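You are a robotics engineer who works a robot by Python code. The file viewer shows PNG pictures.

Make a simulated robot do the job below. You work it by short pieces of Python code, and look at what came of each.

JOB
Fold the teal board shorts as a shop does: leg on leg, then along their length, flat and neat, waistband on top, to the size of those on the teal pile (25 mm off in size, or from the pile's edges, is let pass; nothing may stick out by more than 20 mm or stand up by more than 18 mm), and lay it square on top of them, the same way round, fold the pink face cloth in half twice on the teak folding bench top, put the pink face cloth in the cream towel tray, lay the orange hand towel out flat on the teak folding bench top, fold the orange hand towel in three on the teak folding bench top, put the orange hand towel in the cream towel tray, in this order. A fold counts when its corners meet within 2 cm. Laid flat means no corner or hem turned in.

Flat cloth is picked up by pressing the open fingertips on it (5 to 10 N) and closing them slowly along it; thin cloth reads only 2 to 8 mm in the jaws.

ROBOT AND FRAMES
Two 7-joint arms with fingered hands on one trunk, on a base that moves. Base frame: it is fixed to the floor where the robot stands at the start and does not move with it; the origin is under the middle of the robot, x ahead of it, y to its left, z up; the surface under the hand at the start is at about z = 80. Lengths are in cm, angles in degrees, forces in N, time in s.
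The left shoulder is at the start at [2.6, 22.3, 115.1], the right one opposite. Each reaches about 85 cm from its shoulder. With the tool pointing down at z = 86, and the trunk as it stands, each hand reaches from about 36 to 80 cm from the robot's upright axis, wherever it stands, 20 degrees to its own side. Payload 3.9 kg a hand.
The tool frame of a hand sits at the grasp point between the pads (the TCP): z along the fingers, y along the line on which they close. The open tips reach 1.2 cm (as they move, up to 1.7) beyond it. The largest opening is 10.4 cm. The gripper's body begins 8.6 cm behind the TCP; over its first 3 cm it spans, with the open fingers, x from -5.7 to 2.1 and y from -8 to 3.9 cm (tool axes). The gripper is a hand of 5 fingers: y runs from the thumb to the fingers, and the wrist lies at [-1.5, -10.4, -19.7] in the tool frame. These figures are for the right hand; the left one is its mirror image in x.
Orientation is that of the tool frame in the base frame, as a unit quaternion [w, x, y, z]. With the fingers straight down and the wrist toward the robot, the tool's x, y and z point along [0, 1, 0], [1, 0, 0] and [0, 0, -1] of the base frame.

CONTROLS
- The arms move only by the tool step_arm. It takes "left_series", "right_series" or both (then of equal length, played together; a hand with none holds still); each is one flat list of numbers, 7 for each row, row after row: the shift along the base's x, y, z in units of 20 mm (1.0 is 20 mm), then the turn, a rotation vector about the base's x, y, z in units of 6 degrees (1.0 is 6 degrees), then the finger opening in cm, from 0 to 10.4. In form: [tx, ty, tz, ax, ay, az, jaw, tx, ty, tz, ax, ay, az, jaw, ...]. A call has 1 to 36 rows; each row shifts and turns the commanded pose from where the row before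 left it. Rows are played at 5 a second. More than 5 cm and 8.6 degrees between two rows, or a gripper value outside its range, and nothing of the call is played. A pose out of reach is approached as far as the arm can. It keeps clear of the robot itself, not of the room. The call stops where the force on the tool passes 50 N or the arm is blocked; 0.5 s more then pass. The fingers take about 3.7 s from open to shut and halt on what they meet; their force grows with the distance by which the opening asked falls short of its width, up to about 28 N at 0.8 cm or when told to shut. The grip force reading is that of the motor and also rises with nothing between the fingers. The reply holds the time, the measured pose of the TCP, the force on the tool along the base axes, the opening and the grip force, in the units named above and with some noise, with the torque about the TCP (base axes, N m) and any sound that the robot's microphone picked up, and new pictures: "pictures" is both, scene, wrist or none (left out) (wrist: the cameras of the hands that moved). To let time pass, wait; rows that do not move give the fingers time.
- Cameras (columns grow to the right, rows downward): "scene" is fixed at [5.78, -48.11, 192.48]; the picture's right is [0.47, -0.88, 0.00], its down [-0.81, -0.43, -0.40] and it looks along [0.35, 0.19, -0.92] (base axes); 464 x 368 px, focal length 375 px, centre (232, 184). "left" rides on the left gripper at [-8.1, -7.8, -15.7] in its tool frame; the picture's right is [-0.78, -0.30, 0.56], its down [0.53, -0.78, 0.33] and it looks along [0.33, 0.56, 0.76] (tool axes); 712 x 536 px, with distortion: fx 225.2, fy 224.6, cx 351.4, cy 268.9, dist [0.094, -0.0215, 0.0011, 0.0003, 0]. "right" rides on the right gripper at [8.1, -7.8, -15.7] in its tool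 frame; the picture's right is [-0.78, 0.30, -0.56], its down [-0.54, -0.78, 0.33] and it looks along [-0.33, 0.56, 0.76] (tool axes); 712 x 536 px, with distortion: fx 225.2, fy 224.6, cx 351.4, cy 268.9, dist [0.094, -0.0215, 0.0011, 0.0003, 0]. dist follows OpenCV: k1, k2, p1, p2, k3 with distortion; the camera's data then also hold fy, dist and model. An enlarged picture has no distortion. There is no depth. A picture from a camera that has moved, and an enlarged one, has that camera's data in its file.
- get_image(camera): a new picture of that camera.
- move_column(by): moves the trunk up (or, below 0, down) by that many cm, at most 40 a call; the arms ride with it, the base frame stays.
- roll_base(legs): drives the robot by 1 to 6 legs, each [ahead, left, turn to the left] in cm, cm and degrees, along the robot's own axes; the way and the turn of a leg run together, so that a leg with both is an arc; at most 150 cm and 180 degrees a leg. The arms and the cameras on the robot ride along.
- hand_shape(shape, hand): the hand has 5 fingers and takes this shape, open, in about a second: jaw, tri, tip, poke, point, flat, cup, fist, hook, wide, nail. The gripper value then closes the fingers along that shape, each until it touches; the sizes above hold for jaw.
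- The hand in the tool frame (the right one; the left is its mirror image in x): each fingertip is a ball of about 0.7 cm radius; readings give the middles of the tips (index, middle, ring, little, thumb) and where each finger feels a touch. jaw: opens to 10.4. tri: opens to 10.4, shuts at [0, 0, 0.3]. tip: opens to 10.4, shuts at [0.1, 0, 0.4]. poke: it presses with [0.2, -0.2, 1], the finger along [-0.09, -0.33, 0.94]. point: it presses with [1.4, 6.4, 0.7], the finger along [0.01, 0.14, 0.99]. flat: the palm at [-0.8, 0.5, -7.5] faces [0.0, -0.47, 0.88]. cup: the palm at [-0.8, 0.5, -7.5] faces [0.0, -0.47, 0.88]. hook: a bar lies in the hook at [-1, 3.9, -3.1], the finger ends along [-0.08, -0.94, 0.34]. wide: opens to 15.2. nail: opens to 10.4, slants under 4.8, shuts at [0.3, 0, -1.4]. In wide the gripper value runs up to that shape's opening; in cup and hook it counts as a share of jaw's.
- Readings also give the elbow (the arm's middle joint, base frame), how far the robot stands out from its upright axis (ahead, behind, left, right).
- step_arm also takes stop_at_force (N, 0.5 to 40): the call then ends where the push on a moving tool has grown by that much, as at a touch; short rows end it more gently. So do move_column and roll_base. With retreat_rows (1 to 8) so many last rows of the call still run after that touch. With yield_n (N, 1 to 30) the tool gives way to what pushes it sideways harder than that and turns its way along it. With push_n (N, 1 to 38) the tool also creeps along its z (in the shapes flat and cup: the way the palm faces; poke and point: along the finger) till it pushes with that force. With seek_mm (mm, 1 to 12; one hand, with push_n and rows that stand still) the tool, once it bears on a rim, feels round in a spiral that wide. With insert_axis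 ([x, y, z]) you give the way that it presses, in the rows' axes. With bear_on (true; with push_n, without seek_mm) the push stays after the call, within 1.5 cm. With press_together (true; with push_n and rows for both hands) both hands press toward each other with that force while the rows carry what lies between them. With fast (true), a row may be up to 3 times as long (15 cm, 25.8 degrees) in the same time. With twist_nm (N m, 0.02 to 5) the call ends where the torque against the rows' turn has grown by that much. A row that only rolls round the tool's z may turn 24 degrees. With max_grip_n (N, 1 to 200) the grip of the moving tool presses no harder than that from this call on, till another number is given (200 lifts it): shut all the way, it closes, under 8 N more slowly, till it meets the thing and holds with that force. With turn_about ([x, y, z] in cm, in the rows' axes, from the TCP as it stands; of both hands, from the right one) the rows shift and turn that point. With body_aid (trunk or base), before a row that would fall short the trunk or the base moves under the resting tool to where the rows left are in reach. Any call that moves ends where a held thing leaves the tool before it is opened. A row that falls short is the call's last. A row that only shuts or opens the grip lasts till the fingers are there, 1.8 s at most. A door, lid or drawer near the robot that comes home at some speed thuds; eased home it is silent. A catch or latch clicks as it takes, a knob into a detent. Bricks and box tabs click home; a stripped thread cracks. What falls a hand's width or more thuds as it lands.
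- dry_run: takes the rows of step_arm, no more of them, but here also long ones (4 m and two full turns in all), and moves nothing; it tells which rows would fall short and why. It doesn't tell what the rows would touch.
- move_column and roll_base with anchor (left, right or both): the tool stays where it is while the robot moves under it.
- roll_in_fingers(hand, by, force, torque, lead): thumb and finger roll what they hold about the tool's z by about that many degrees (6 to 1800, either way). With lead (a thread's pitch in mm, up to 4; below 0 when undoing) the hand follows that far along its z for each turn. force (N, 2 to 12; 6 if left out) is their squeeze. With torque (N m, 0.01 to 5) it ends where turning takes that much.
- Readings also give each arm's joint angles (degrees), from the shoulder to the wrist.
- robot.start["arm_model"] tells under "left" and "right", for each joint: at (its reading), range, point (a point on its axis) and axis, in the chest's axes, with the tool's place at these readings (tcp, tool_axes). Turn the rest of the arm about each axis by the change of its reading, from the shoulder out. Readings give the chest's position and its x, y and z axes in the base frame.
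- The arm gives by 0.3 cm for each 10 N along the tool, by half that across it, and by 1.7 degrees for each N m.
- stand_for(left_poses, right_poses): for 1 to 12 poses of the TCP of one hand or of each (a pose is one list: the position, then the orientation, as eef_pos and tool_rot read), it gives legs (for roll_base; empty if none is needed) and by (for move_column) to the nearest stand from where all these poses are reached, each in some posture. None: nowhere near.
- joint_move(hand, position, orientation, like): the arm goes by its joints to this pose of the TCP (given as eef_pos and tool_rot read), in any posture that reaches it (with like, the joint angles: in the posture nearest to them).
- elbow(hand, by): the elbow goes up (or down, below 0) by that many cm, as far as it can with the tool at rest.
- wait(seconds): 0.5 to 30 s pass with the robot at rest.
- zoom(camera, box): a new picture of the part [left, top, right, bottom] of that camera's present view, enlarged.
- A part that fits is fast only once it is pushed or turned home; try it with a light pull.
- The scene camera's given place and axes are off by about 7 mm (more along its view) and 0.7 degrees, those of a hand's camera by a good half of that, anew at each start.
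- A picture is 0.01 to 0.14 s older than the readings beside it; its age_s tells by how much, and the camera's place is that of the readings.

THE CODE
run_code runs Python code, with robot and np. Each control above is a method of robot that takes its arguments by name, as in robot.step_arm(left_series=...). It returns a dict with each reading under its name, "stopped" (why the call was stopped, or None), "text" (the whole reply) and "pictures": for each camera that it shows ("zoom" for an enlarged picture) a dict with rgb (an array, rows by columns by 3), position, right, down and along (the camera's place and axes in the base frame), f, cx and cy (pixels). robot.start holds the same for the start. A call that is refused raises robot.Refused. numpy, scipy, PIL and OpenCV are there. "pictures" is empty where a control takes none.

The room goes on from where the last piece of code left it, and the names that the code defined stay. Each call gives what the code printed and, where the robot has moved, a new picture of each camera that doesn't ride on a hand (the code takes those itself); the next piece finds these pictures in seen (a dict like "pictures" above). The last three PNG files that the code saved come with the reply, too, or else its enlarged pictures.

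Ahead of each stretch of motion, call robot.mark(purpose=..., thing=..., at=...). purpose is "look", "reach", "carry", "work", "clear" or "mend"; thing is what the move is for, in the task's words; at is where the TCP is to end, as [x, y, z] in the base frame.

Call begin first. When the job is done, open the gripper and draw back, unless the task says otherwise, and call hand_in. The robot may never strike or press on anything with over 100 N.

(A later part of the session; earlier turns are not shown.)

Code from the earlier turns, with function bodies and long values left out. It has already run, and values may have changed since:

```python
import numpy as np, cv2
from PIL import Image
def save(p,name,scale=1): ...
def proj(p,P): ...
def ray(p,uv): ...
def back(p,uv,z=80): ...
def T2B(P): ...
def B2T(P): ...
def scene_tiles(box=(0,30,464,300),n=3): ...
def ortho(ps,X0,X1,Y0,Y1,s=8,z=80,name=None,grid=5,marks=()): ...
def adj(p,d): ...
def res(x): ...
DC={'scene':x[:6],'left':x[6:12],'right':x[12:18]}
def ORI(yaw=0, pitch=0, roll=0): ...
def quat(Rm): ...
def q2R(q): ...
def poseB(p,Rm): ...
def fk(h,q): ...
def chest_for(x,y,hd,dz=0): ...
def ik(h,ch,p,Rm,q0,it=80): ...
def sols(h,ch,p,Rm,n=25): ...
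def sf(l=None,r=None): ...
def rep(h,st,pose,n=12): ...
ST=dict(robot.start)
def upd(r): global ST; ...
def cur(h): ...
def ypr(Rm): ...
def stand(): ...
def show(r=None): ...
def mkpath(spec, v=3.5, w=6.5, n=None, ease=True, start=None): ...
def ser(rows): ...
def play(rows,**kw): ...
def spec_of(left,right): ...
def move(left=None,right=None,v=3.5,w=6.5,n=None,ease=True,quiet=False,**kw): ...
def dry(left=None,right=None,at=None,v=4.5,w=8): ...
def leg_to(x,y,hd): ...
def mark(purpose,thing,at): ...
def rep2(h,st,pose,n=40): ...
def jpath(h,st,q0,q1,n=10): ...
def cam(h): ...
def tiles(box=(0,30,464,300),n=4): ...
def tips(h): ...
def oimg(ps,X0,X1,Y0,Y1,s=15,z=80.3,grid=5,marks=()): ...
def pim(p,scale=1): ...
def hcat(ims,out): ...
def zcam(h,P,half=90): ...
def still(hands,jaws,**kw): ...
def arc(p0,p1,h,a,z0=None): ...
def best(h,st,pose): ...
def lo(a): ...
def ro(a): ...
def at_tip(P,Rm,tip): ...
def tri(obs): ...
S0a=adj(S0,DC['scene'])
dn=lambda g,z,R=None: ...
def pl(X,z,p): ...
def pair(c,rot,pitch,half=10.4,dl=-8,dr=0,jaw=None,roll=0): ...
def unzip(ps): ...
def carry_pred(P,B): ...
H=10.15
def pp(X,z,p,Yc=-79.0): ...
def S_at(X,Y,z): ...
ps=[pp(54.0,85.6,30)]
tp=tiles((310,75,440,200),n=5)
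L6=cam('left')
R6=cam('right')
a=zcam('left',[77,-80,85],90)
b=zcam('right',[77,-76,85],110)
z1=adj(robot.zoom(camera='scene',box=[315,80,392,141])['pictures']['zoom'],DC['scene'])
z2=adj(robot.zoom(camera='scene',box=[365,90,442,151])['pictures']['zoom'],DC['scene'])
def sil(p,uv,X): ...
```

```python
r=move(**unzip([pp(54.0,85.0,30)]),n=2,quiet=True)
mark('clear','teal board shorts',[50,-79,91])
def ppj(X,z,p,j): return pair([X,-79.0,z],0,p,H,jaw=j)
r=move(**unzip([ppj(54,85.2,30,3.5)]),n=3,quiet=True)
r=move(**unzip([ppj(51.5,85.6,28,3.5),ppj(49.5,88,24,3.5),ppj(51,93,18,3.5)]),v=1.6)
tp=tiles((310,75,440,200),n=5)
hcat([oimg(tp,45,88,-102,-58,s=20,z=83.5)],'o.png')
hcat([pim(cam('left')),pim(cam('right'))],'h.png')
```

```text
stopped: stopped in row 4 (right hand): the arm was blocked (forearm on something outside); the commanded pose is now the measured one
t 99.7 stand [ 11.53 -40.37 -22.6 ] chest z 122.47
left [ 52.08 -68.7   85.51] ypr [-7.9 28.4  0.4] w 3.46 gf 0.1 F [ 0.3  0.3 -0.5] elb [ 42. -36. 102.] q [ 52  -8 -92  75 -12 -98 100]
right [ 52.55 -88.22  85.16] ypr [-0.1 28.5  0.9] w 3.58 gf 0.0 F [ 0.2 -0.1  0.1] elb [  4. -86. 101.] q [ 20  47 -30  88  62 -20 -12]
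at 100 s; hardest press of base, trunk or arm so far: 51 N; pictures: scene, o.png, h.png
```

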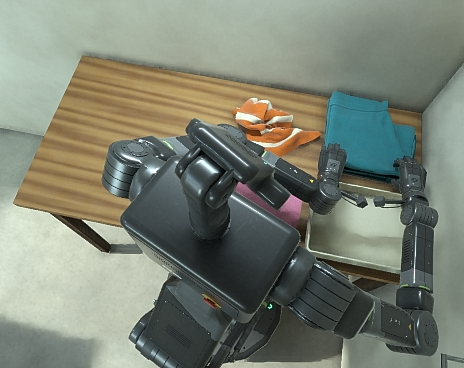

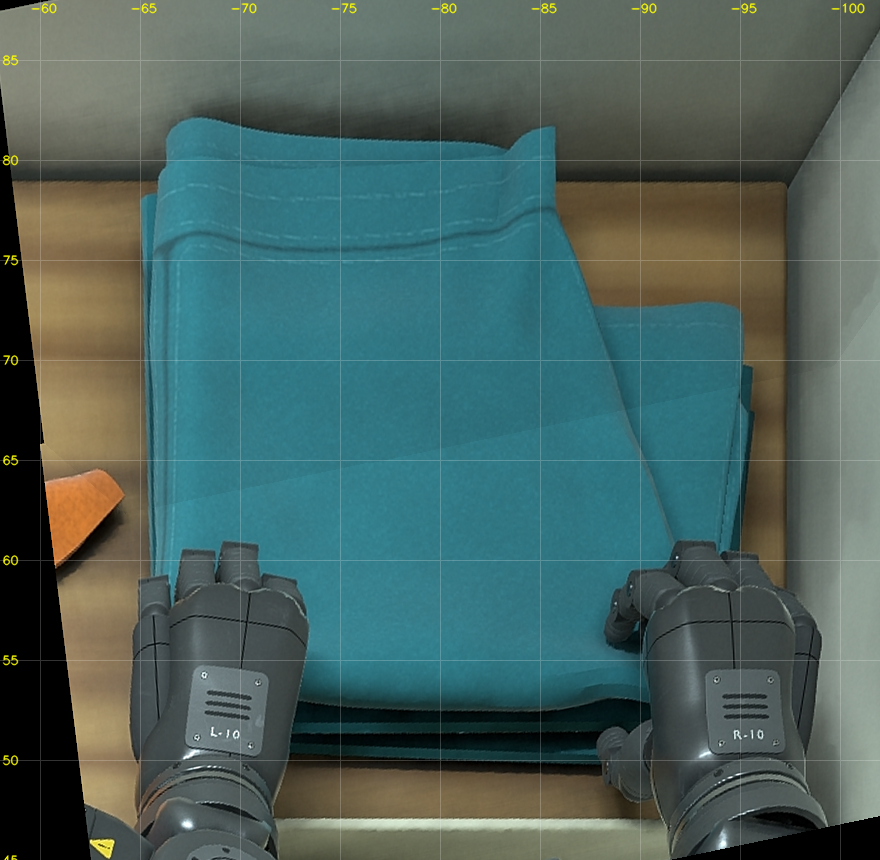

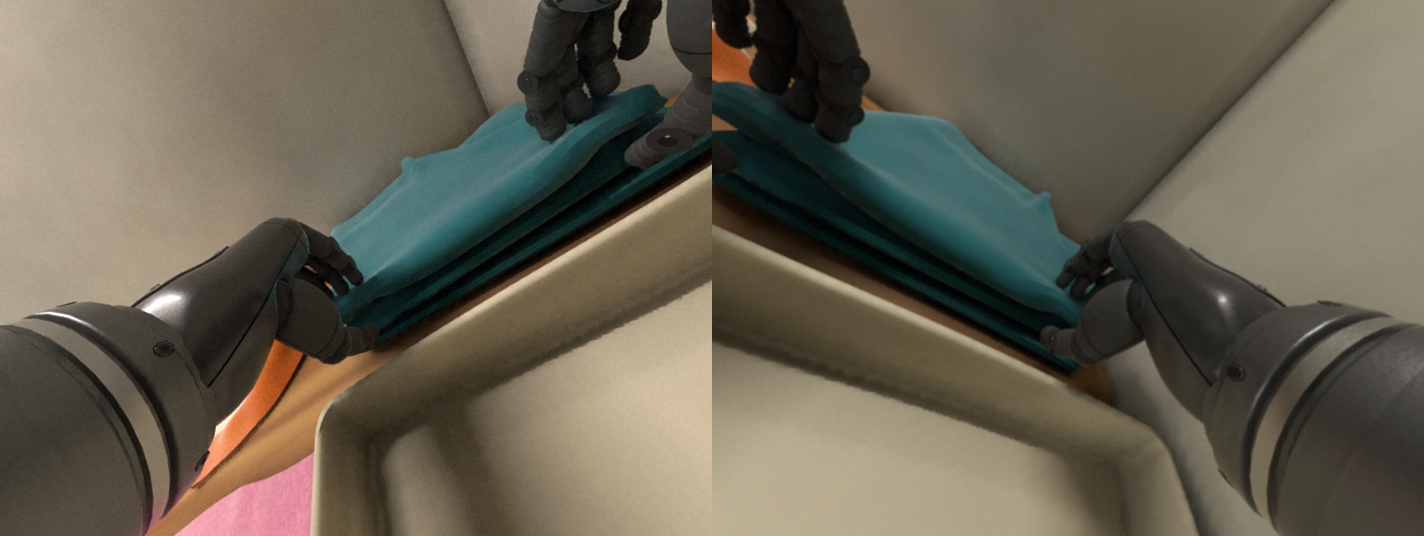

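```python
lw=[([52,-66,90],ORI(-15,26),3.5),([62,-55,90.5],ORI(-62,38),3.5)]
rw=[([54,-85.5,89.5],ORI(0,26),3.5),([63,-82,93],ORI(0,24),3.5)]
dry(left=lw,right=rw)
mark('clear','teal board shorts',[62,-55,90.5])
r=move(left=lw,right=rw,v=2.2)
hcat([pim(zcam('left',[68,-68,83],150),2)],'h.png')
hcat([pim(zcam('right',[66,-80,83],200),2)],'h2.png')
```

```text
rows 8 every row is in reach
stopped: None
t 103.1 stand [ 11.81 -40.1  -22.6 ] chest z 122.46
left [ 61.95 -55.09  90.54] ypr [-61.6  38.   -0.5] w 3.46 gf 0.1 F [ 0.1  0.2 -0.1] elb [ 49.  -8. 110.] q [ 60  45 -93 102 -32 -22 101]
right [ 63.01 -81.98  92.97] ypr [ 0.2 24.  -0.1] w 3.58 gf 0.0 F [ 0.5  0.1 -0.2] elb [ 16. -83. 101.] q [ 38  31 -31  85  41 -44   2]
at 103 s; hardest press of base, trunk or arm so far: 51 N; pictures: scene, h.png, h2.png
```

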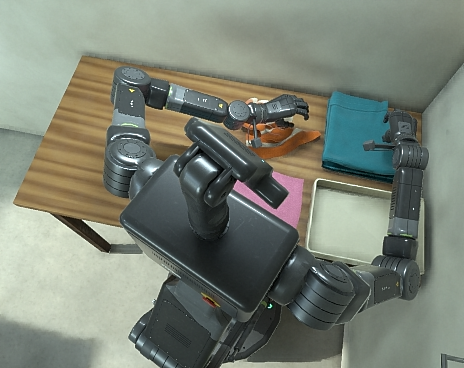

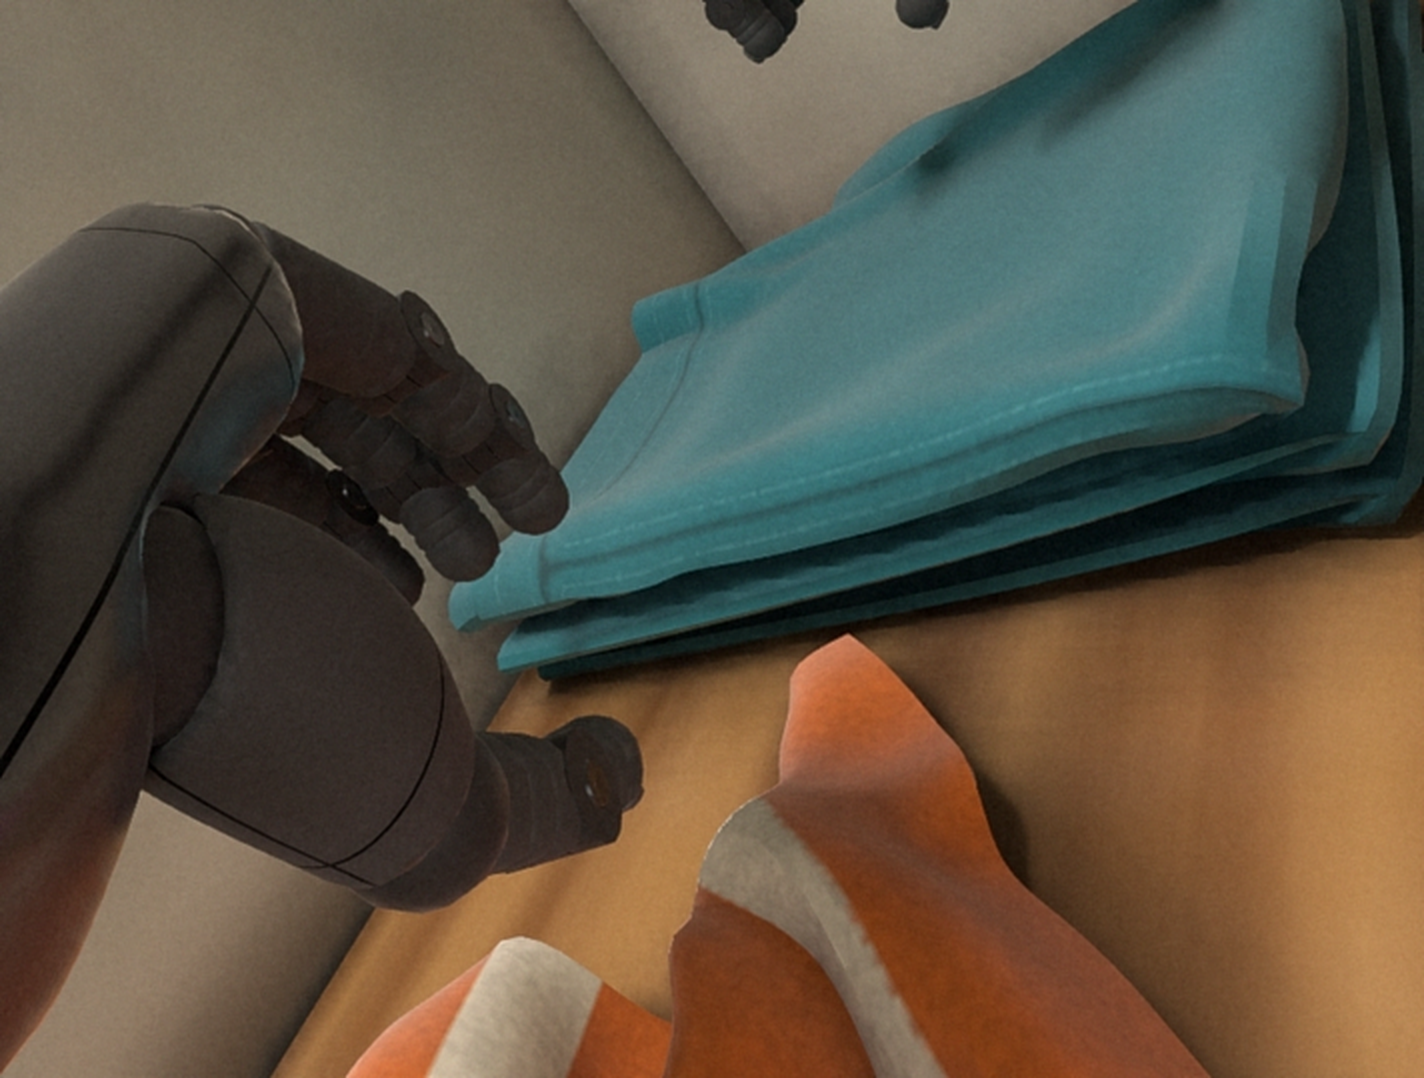

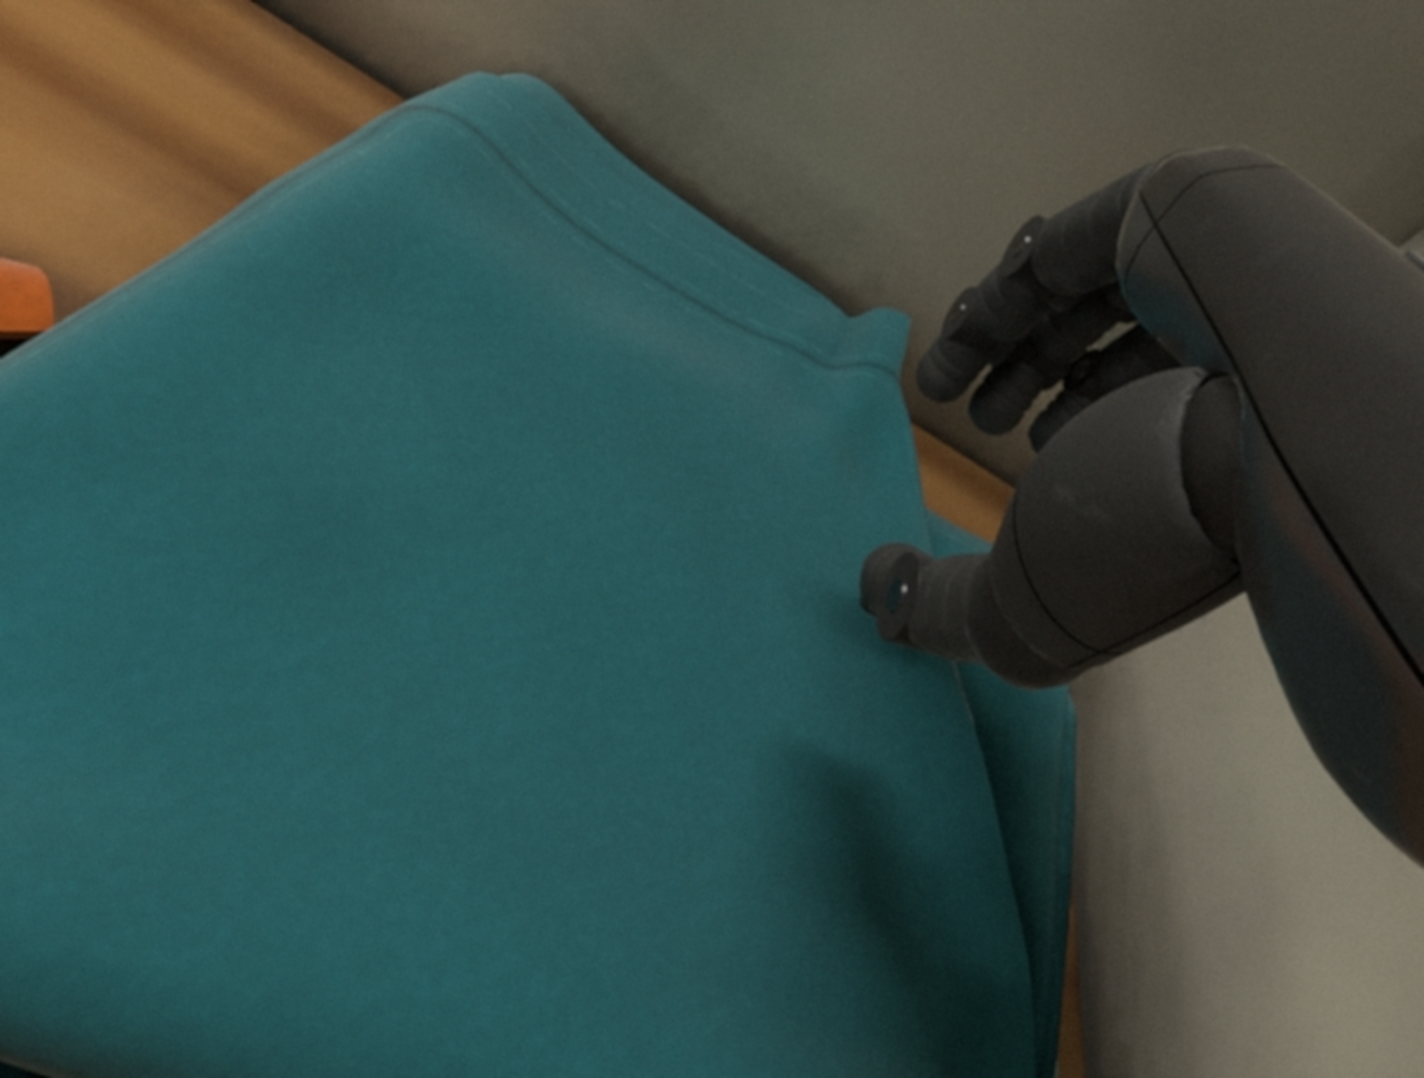

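```python
a=zcam('left',[68,-68,83],150); b=zcam('right',[66,-80,83],200)
print('pleat',tri([(a,(640/2,300/2)),(b,(905/2,315/2))]))
print('pleat base',tri([(a,(642/2,352/2)),(b,(848/2,318/2))]))
print('pleat seam top',tri([(a,(697/2,285/2)),(b,(885/2,364/2))]))
print('left loop seam',tri([(a,(542/2,545/2)),(b,(425/2,107/2))]))
tp=tiles((310,75,440,200),n=5)
hcat([oimg(tp,45,88,-102,-58,s=20,z=84.2)],'o.png')
hcat([pim(zcam('left',[54,-78,84],110)),pim(zcam('left',[77,-72,84],70))],'h.png')
hcat([pim(cam('left')),pim(cam('right'))],'h2.png')
```

```text
pleat (array([ 78.07, -84.02,  86.85]), [3.4, 3.8])
pleat base (array([ 78.44, -82.4 ,  85.05]), [2.5, 2.7])
pleat seam top (array([ 74.96, -83.77,  86.36]), [4.0, 4.6])
left loop seam (array([ 73.66, -66.63,  86.04]), [2.5, 2.6])
at 103 s; hardest press of base, trunk or arm so far: 51 N; pictures: o.png, h.png, h2.png
```

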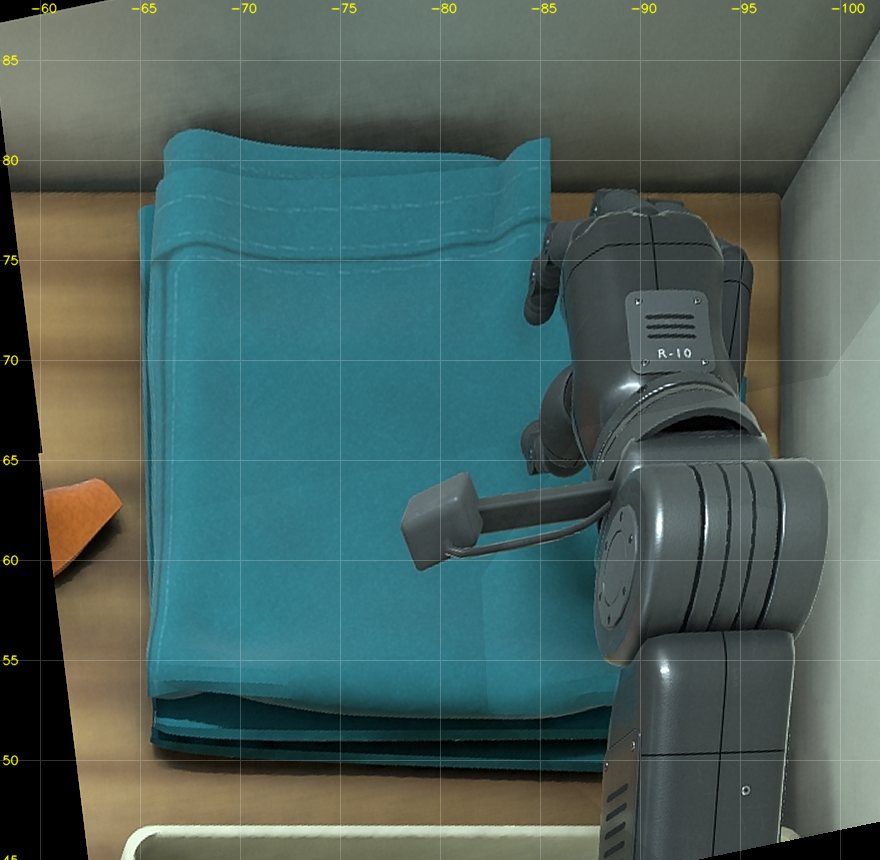

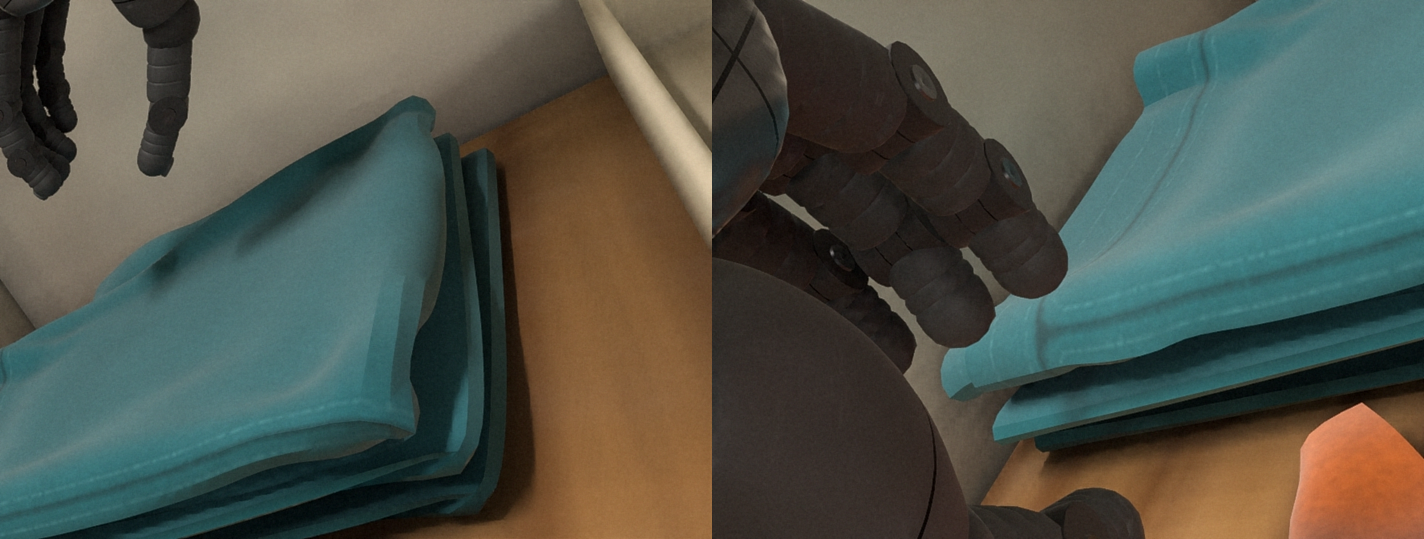

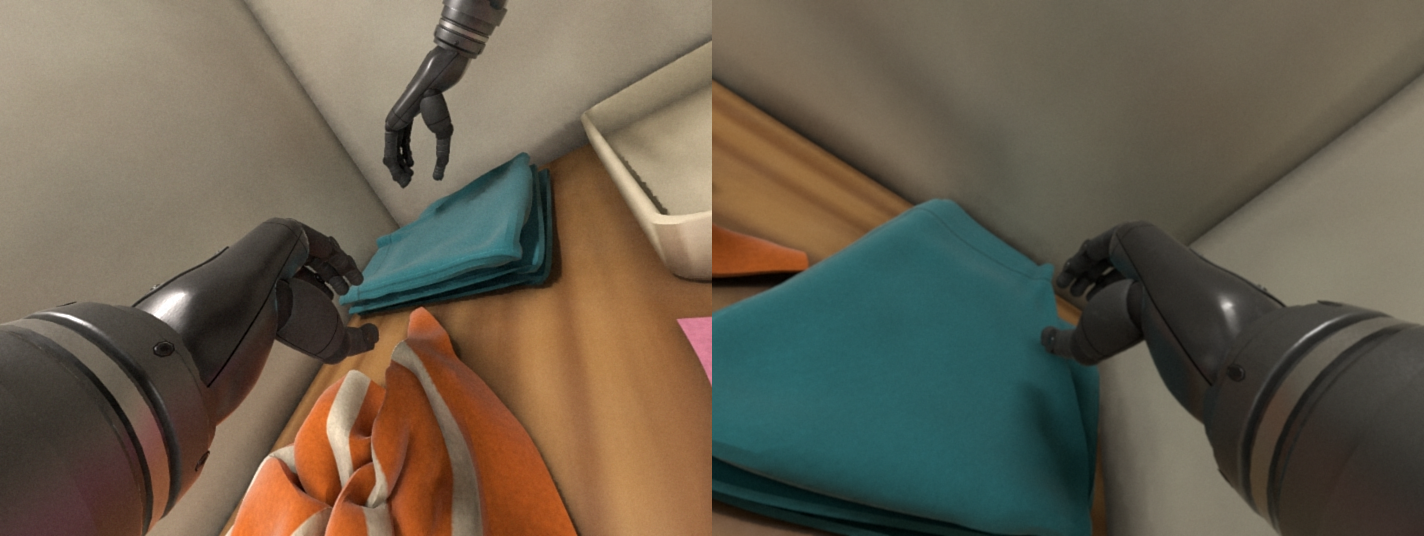

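```python
Rr=ORI(-20,25)
rw=[([72.5,-79.5,89.5],Rr,1.0),([76.2,-79.3,86.3],Rr,0.6)]
rw2=[([76.2,-86.5,86.1],Rr,0.6),([75.5,-88,88],Rr,0.6)]
dry(right=rw+rw2)
mark('work','teal board shorts',[76.2,-86.5,86.1])
r=move(right=rw,v=2.8)
hcat([pim(zcam('left',[77,-80,85],70)),pim(zcam('right',[77,-80,85],100))],'h.png')
```

```text
rows 7 every row is in reach
stopped: None
t 105.5 stand [ 11.81 -40.1  -22.6 ] chest z 122.46
left [ 62.   -55.    90.54] ypr [-61.6  38.   -0.6] w 3.46 gf 0.0 F [0.1 0.2 0. ] elb [ 49.  -8. 110.] q [ 60  45 -93 102 -32 -22 101]
right [ 76.17 -79.31  86.29] ypr [-20.3  24.9  -0.1] w 0.48 gf 0.1 F [0.2 0.  0.1] elb [ 29. -71. 103.] q [ 50   0 -26  42  -6 -30  30]
at 106 s; hardest press of base, trunk or arm so far: 51 N; pictures: scene, h.png
```

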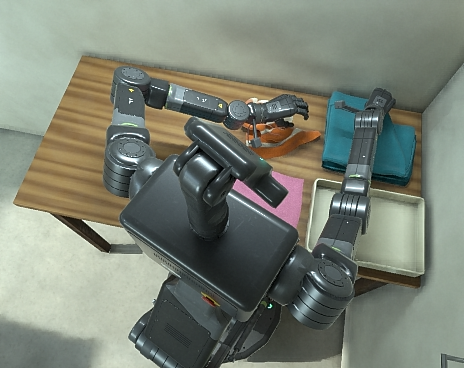

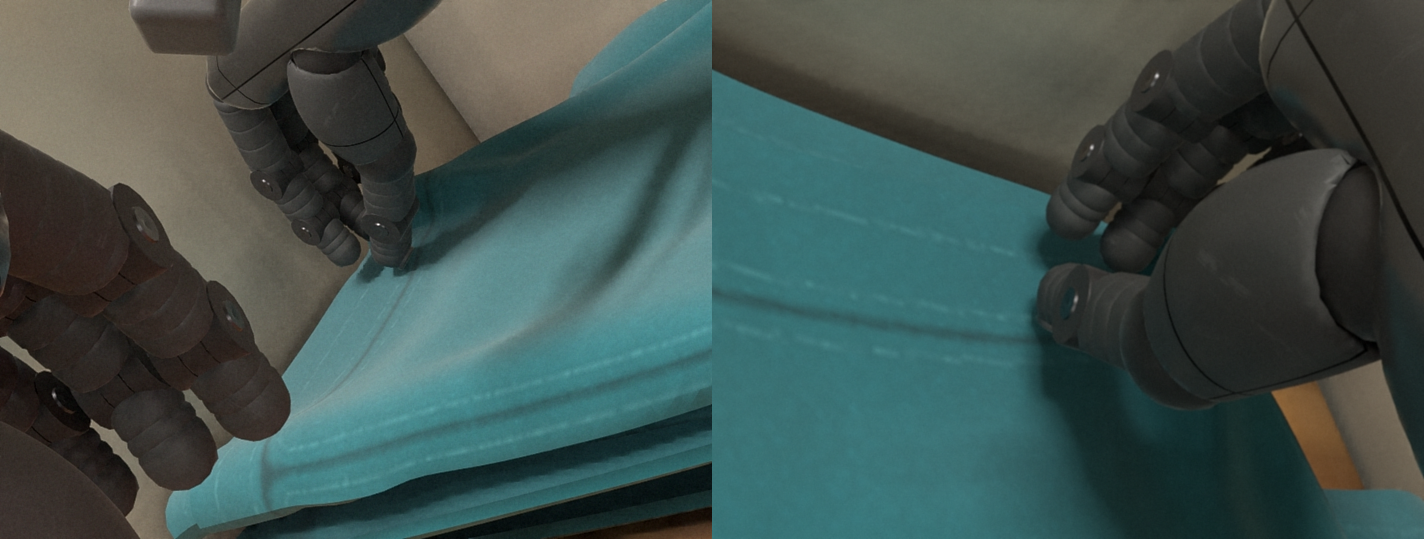

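```python
r=move(right=[([76.3,-86.3,86.0],Rr,0.6),([74,-87.5,89.5],Rr,0.6),([66,-85,92],Rr,0.6)],v=1.6)
a=zcam('left',[74,-82,85],80);b=zcam('right',[74,-82,85],130)
hcat([pim(a),pim(b)],'h.png')
tp=tiles((310,75,440,200),n=5)
hcat([oimg(tp,45,88,-102,-58,s=20,z=84.5)],'o.png')
```

```text
stopped: None
t 109.8 stand [ 11.81 -40.1  -22.6 ] chest z 122.49
left [ 61.97 -55.06  90.55] ypr [-61.8  38.1  -0.5] w 3.46 gf 0.1 F [0.  0.1 0.1] elb [ 49.  -8. 110.] q [ 60  45 -93 102 -32 -22 101]
right [ 66.03 -85.02  92.03] ypr [-19.9  25.3   0.1] w 0.58 gf 0.1 F [ 0.3 -0.1 -0.2] elb [ 19. -78.  99.] q [ 37  20 -25  80  10 -47  24]
at 110 s; hardest press of base, trunk or arm so far: 51 N; pictures: scene, h.png, o.png
```

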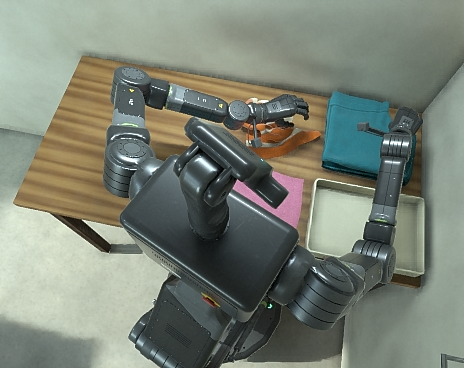

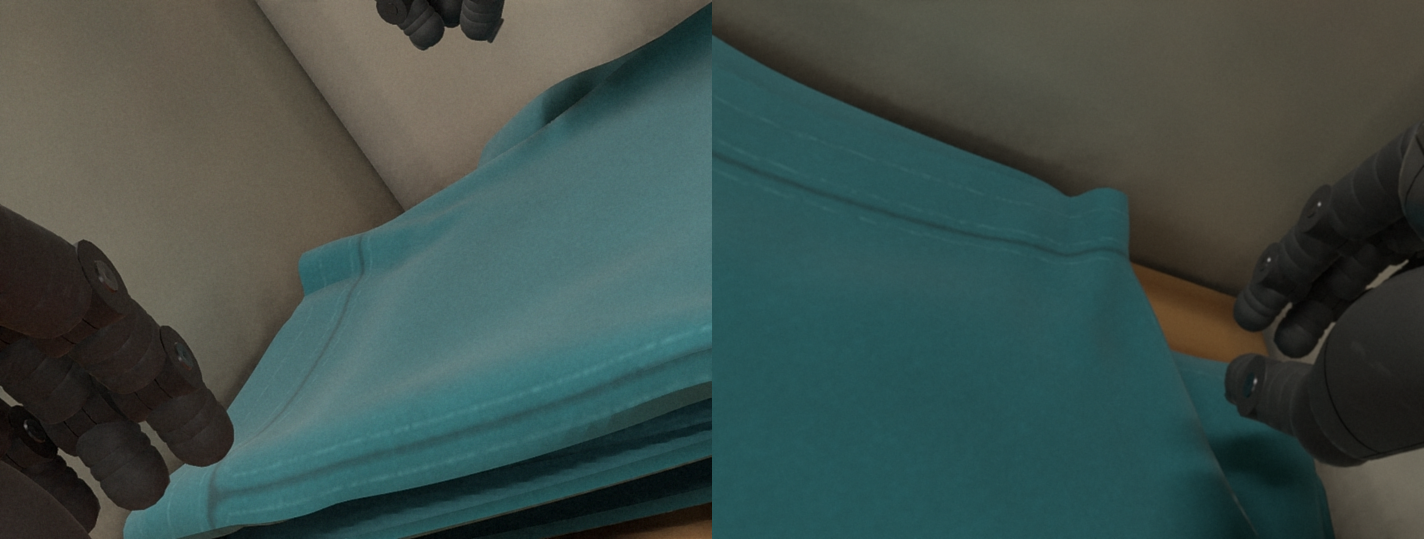

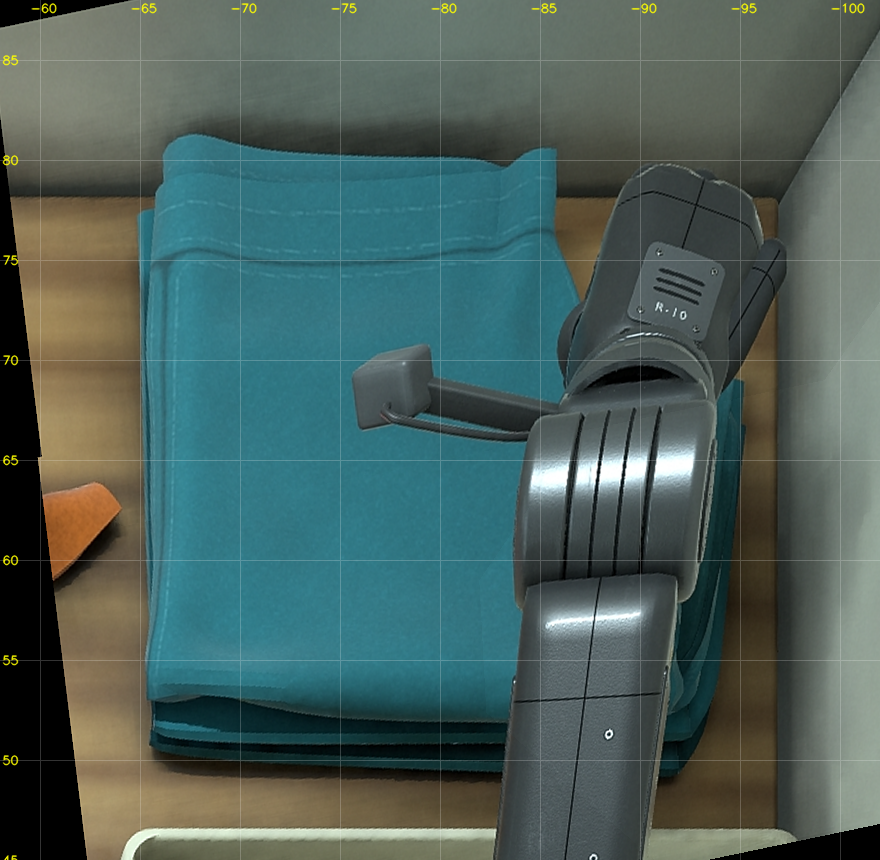

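```python
def zt(h,P,half,rep=3):
    ps=[zcam(h,P,half) for i in range(rep)]; p=dict(ps[0]); p['rgb']=np.mean([q['rgb'] for q in ps],0); return p
def zs(box,rep=3):
    ps=[robot.zoom(camera='scene',box=box)['pictures']['zoom'] for i in range(rep)]; p=adj(ps[0],DC['scene']); p['rgb']=np.mean([q['rgb'] for q in ps],0); return p
a=zt('left',[75,-77,85],75); b=zt('right',[75,-77,85],190); s_=zs([318,80,398,143])
def grid_im(p,X0,X1,Y0,Y1,s,z):
    H_=int((X1-X0)*s);W=int((Y1-Y0)*s)
    Xg=X1-(np.arange(H_)+.5)/s; Yg=Y1-(np.arange(W)+.5)/s
    P=np.stack([np.repeat(Xg[:,None],W,1),np.repeat(Yg[None],H_,0),np.full((H_,W),z)],-1)
    uv=proj(p,T2B(P)).astype(np.float32)
    return cv2.remap(np.asarray(p['rgb'],np.float32),uv[...,0]-.5,uv[...,1]-.5,cv2.INTER_LINEAR)
ims=[]
for z in(84.5,85.2,86):
    row=[grid_im(p,68,83,-89,-63,18,z)[...,1] for p in(s_,a,b)]
    row=[np.clip(128+9*(cv2.GaussianBlur(g,(0,0),1)-cv2.GaussianBlur(g,(0,0),7)),0,255) for g in row]
    ims.append(np.hstack([np.stack([row[0],row[1],row[1]],-1),np.stack([row[0],row[2],row[2]],-1),np.stack([row[1],row[2],row[2]],-1)]))
Image.fromarray(np.vstack(ims).astype(np.uint8)).save('m.png')
hcat([pim(zt('left',[76,-84,85.5],30)),pim(zt('right',[76,-84,85.5],45)),pim(zs([372,92,398,113]),1)],'h.png')
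```

```text
at 110 s; hardest press of base, trunk or arm so far: 51 N; pictures: m.png, h.png
```

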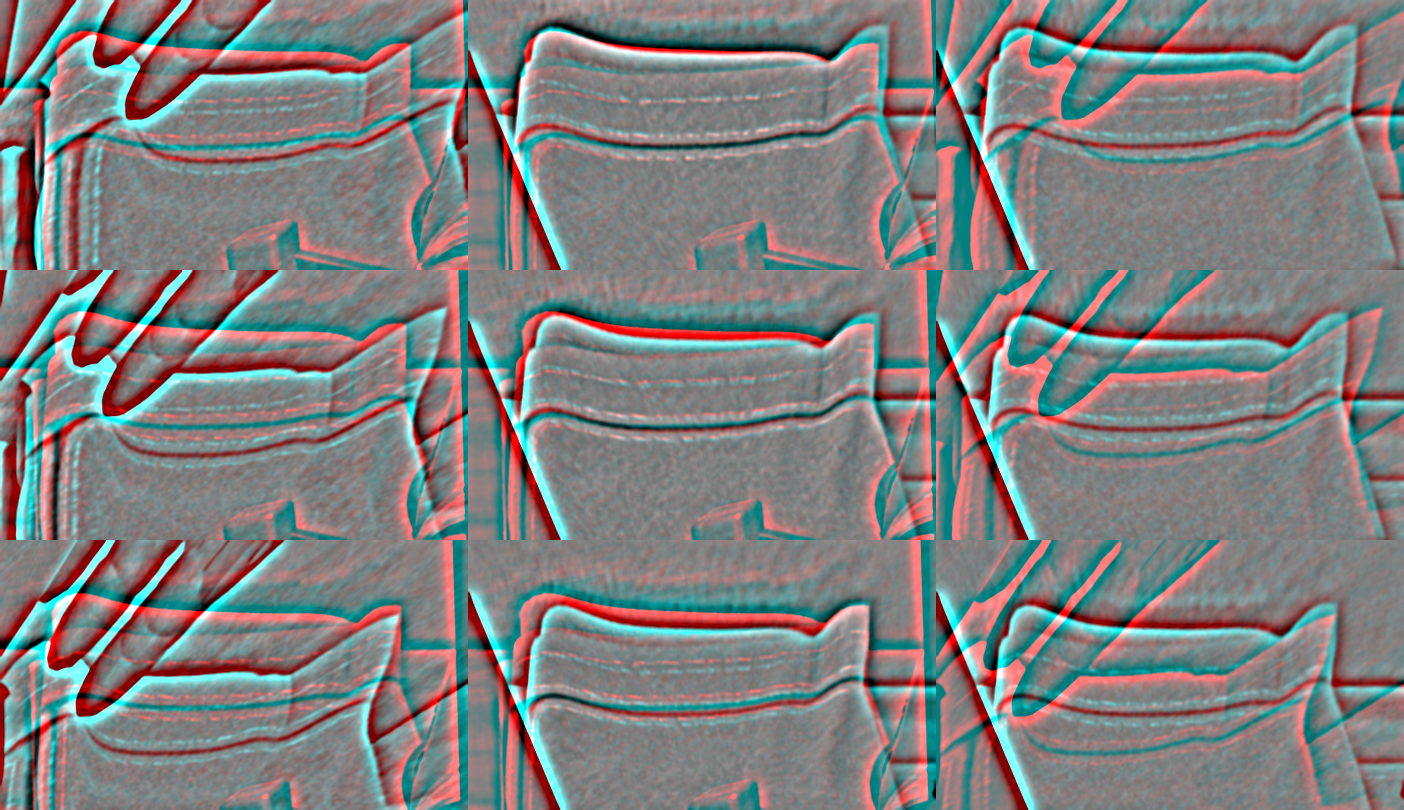

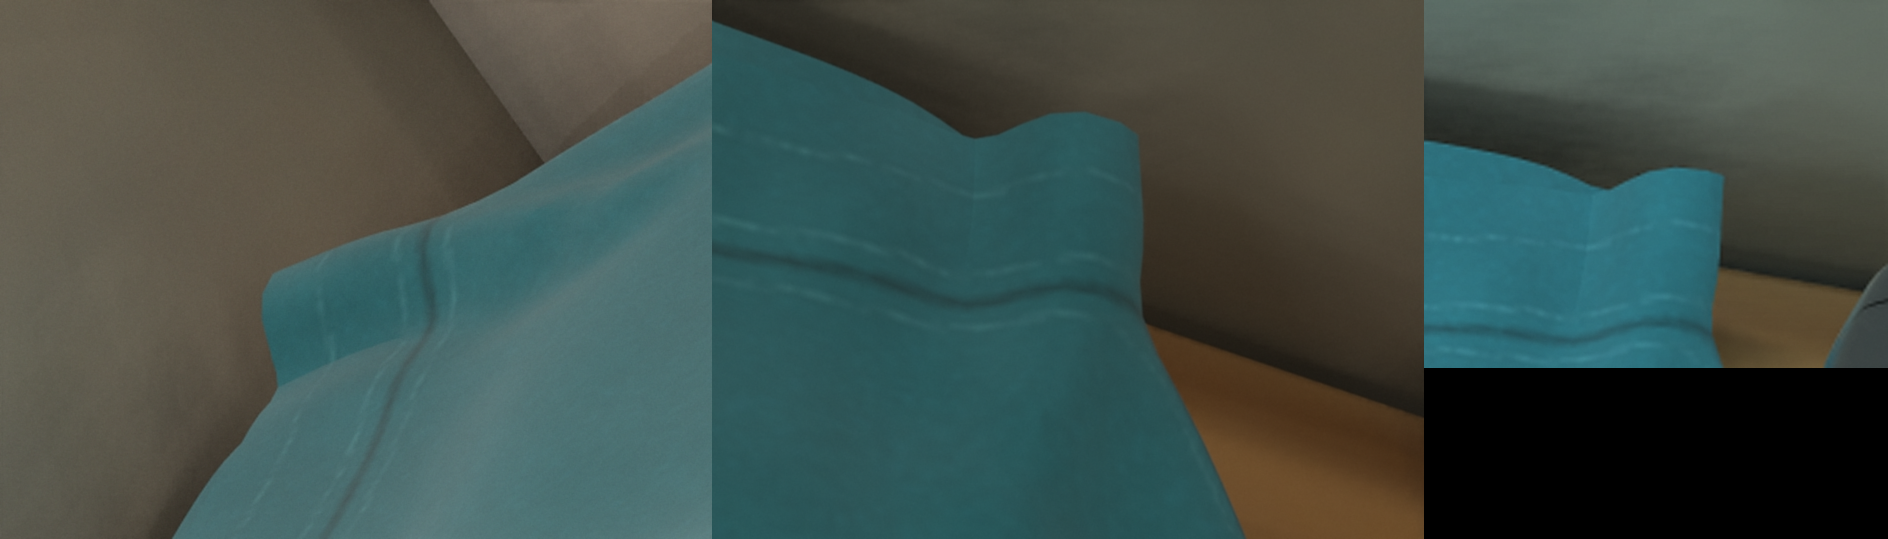

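```python
Rr=ORI(-24,18)
rw=[([74.5,-82.5,89],Rr,0),([76.5,-82.6,86.4],Rr,0)]
dry(right=rw+[([76.6,-83.9,84.3],Rr,0)])
mark('work','teal board shorts',[76.6,-83.9,84.6])
r=move(right=rw,v=2.5,quiet=True)
r=move(right=[([76.6,-83.9,85.2],Rr,0)],n=3)
r=still(['right'],[0]*7,push_n=7); show(r)
hcat([pim(zcam('left',[76,-84,85],45)),pim(zcam('right',[76,-84,85],90))],'h.png')
```

```text
rows 4 right hand would fall short: row 4 (row 4: the arm is stretched; short by 0.8 cm and 0.0 degrees; the last pose is in reach with the trunk moved by -10.0 cm; with body_aid the robot looks for a place from which the rows are in reach)
stopped: None
t 114.4 stand [ 11.81 -40.1  -22.6 ] chest z 122.55
left [ 61.98 -55.02  90.54] ypr [-61.6  38.   -0.6] w 3.46 gf 0.0 F [0.  0.1 0. ] elb [ 49.  -8. 110.] q [ 60  45 -93 102 -32 -22 101]
right [ 76.52 -83.81  85.29] ypr [-23.7  18.   -0.3] w 0.0 gf 27.7 F [ 0.3 -0.4 -0.4] elb [ 34. -70. 112.] q [ 70  -4 -36   2  12 -17  25]
stopped: None
t 115.3 stand [ 11.81 -40.1  -22.6 ] chest z 122.55
left [ 62.   -55.    90.55] ypr [-61.6  38.1  -0.5] w 3.46 gf 0.0 F [ 0.1  0.2 -0.1] elb [ 49.  -8. 110.] q [ 60  45 -93 102 -32 -22 101]
right [ 76.48 -83.8   85.02] ypr [-23.7  18.1  -0.3] w 0.0 gf 28.2 F [ 0.1 -0.2  0.2] elb [ 34. -70. 112.] q [ 68  -4 -36   5  11 -18  26]
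at 116 s; hardest press of base, trunk or arm so far: 51 N; pictures: scene, h.png
```

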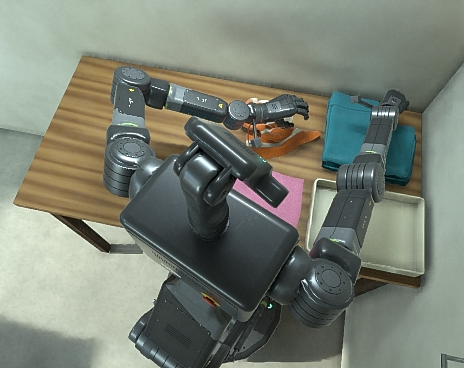

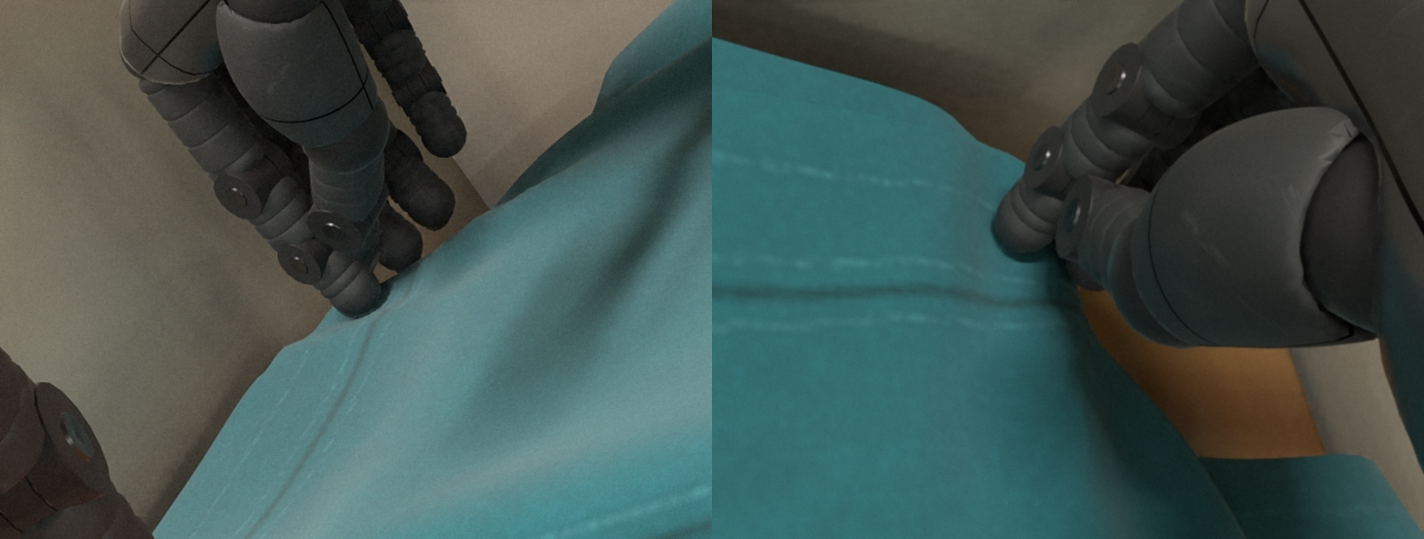

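```python
r=upd(robot.move_column(by=-7,anchor='both')); show(r)
r=still(['right'],[0]*9,push_n=7); show(r); print(ST['right_fingertips'],tips('right'))
hcat([pim(zcam('left',[76,-84,85],45)),pim(zcam('right',[76,-84,85],90))],'h.png')
```

```text
stopped: None
t 120.4 stand [ 11.81 -40.1  -22.6 ] chest z 115.35
left [ 62.03 -55.05  90.6 ] ypr [-61.6  38.1  -0.5] w 3.46 gf 0.1 F [0.4 0.2 0. ] elb [ 52.  -7. 109.] q [  78   49 -100  113  -16  -28   96]
right [ 76.55 -83.92  85.15] ypr [-23.9  18.1  -0.3] w 0.0 gf 28.2 F [0.  0.  0.5] elb [ 31. -77. 101.] q [ 65  11 -48  45  17 -44  36]
stopped: None
t 122.5 stand [ 11.8  -40.09 -22.6 ] chest z 115.35
left [ 61.96 -55.03  90.56] ypr [-61.6  38.   -0.5] w 3.46 gf 0.1 F [ 0.4  0.2 -0.2] elb [ 52.  -7. 109.] q [  78   49 -100  113  -17  -28   96]
right [ 76.78 -83.92  84.57] ypr [-23.8  18.3  -0.1] w 0.0 gf 28.1 F [-2.2 -0.2  6.4] elb [ 31. -77. 101.] q [ 65  10 -48  42  16 -41  36]
[[0.59, 0.11, 0.22], [-1.32, 0.24, 0.42], [-2.79, 0.01, -0.03], [-4.29, 0.24, -1.29], [-0.18, 0.89, -0.27]] [[ 77.17 -83.45  84.39]
 [ 76.57 -85.27  84.25]
 [ 75.65 -86.47  84.61]
 [ 74.88 -87.77  85.88]
 [ 77.4  -84.39  85.11]]
at 123 s; hardest press of base, trunk or arm so far: 51 N; pictures: scene, h.png
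```

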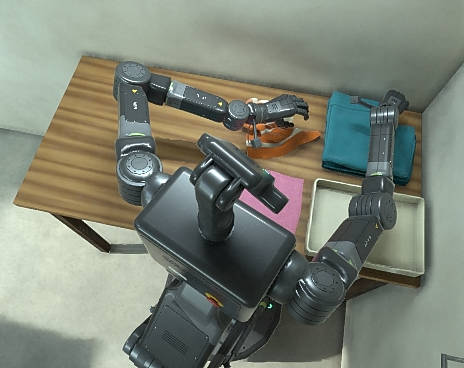

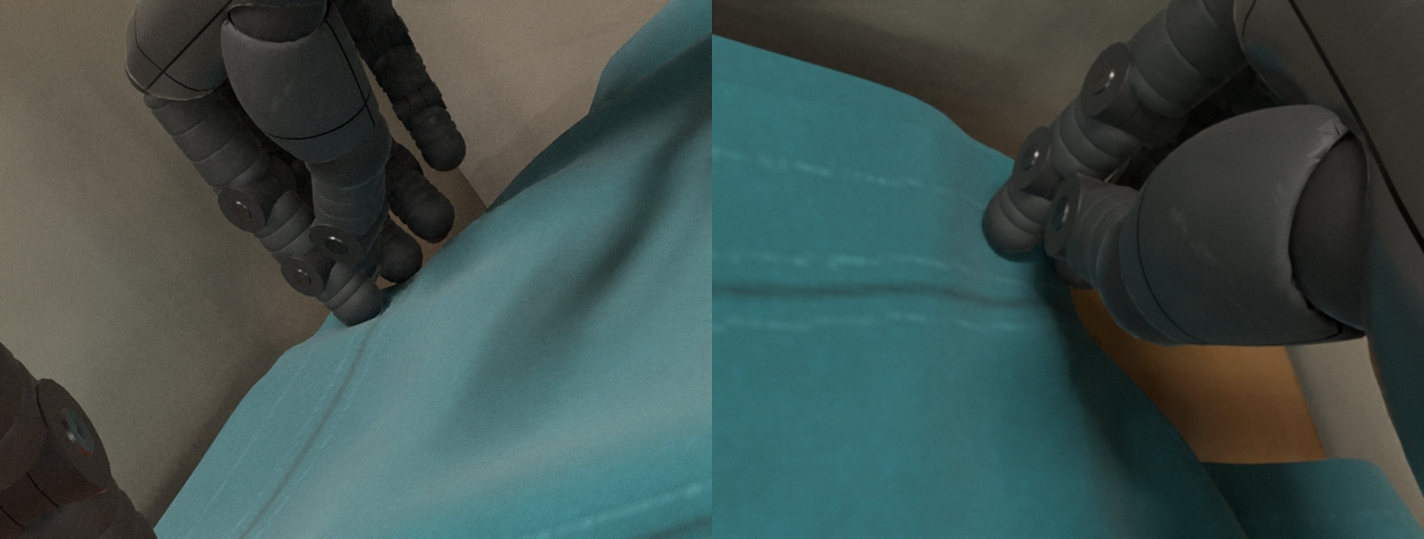

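```python
mark('clear','teal board shorts',[64,-84,92])
r=move(right=[([75.5,-83.9,88],Rr,0),([65,-84,91.5],ORI(-20,22),1.5)],v=2.2)
a=zt('left',[76,-84,85.5],30); b=zt('right',[76,-84,85.5],45)
hcat([pim(a),pim(b)],'h.png')
tp=tiles((310,75,440,200),n=5)
hcat([oimg(tp,45,88,-102,-58,s=20,z=84.3)],'o.png')
```

```text
stopped: None
t 126.3 stand [ 11.81 -40.1  -22.6 ] chest z 115.4
left [ 61.97 -55.09  90.55] ypr [-61.6  38.   -0.5] w 3.46 gf 0.0 F [ 0.   0.4 -0.5] elb [ 52.  -7. 109.] q [  77   49 -100  113  -17  -28   96]
right [ 65.05 -84.07  91.09] ypr [-20.5  21.5   0.1] w 1.5 gf 0.0 F [ 0.4 -0.   0.1] elb [ 20. -86.  98.] q [ 52  33 -44  90  20 -60  40]
at 126 s; hardest press of base, trunk or arm so far: 51 N; pictures: scene, h.png, o.png
```

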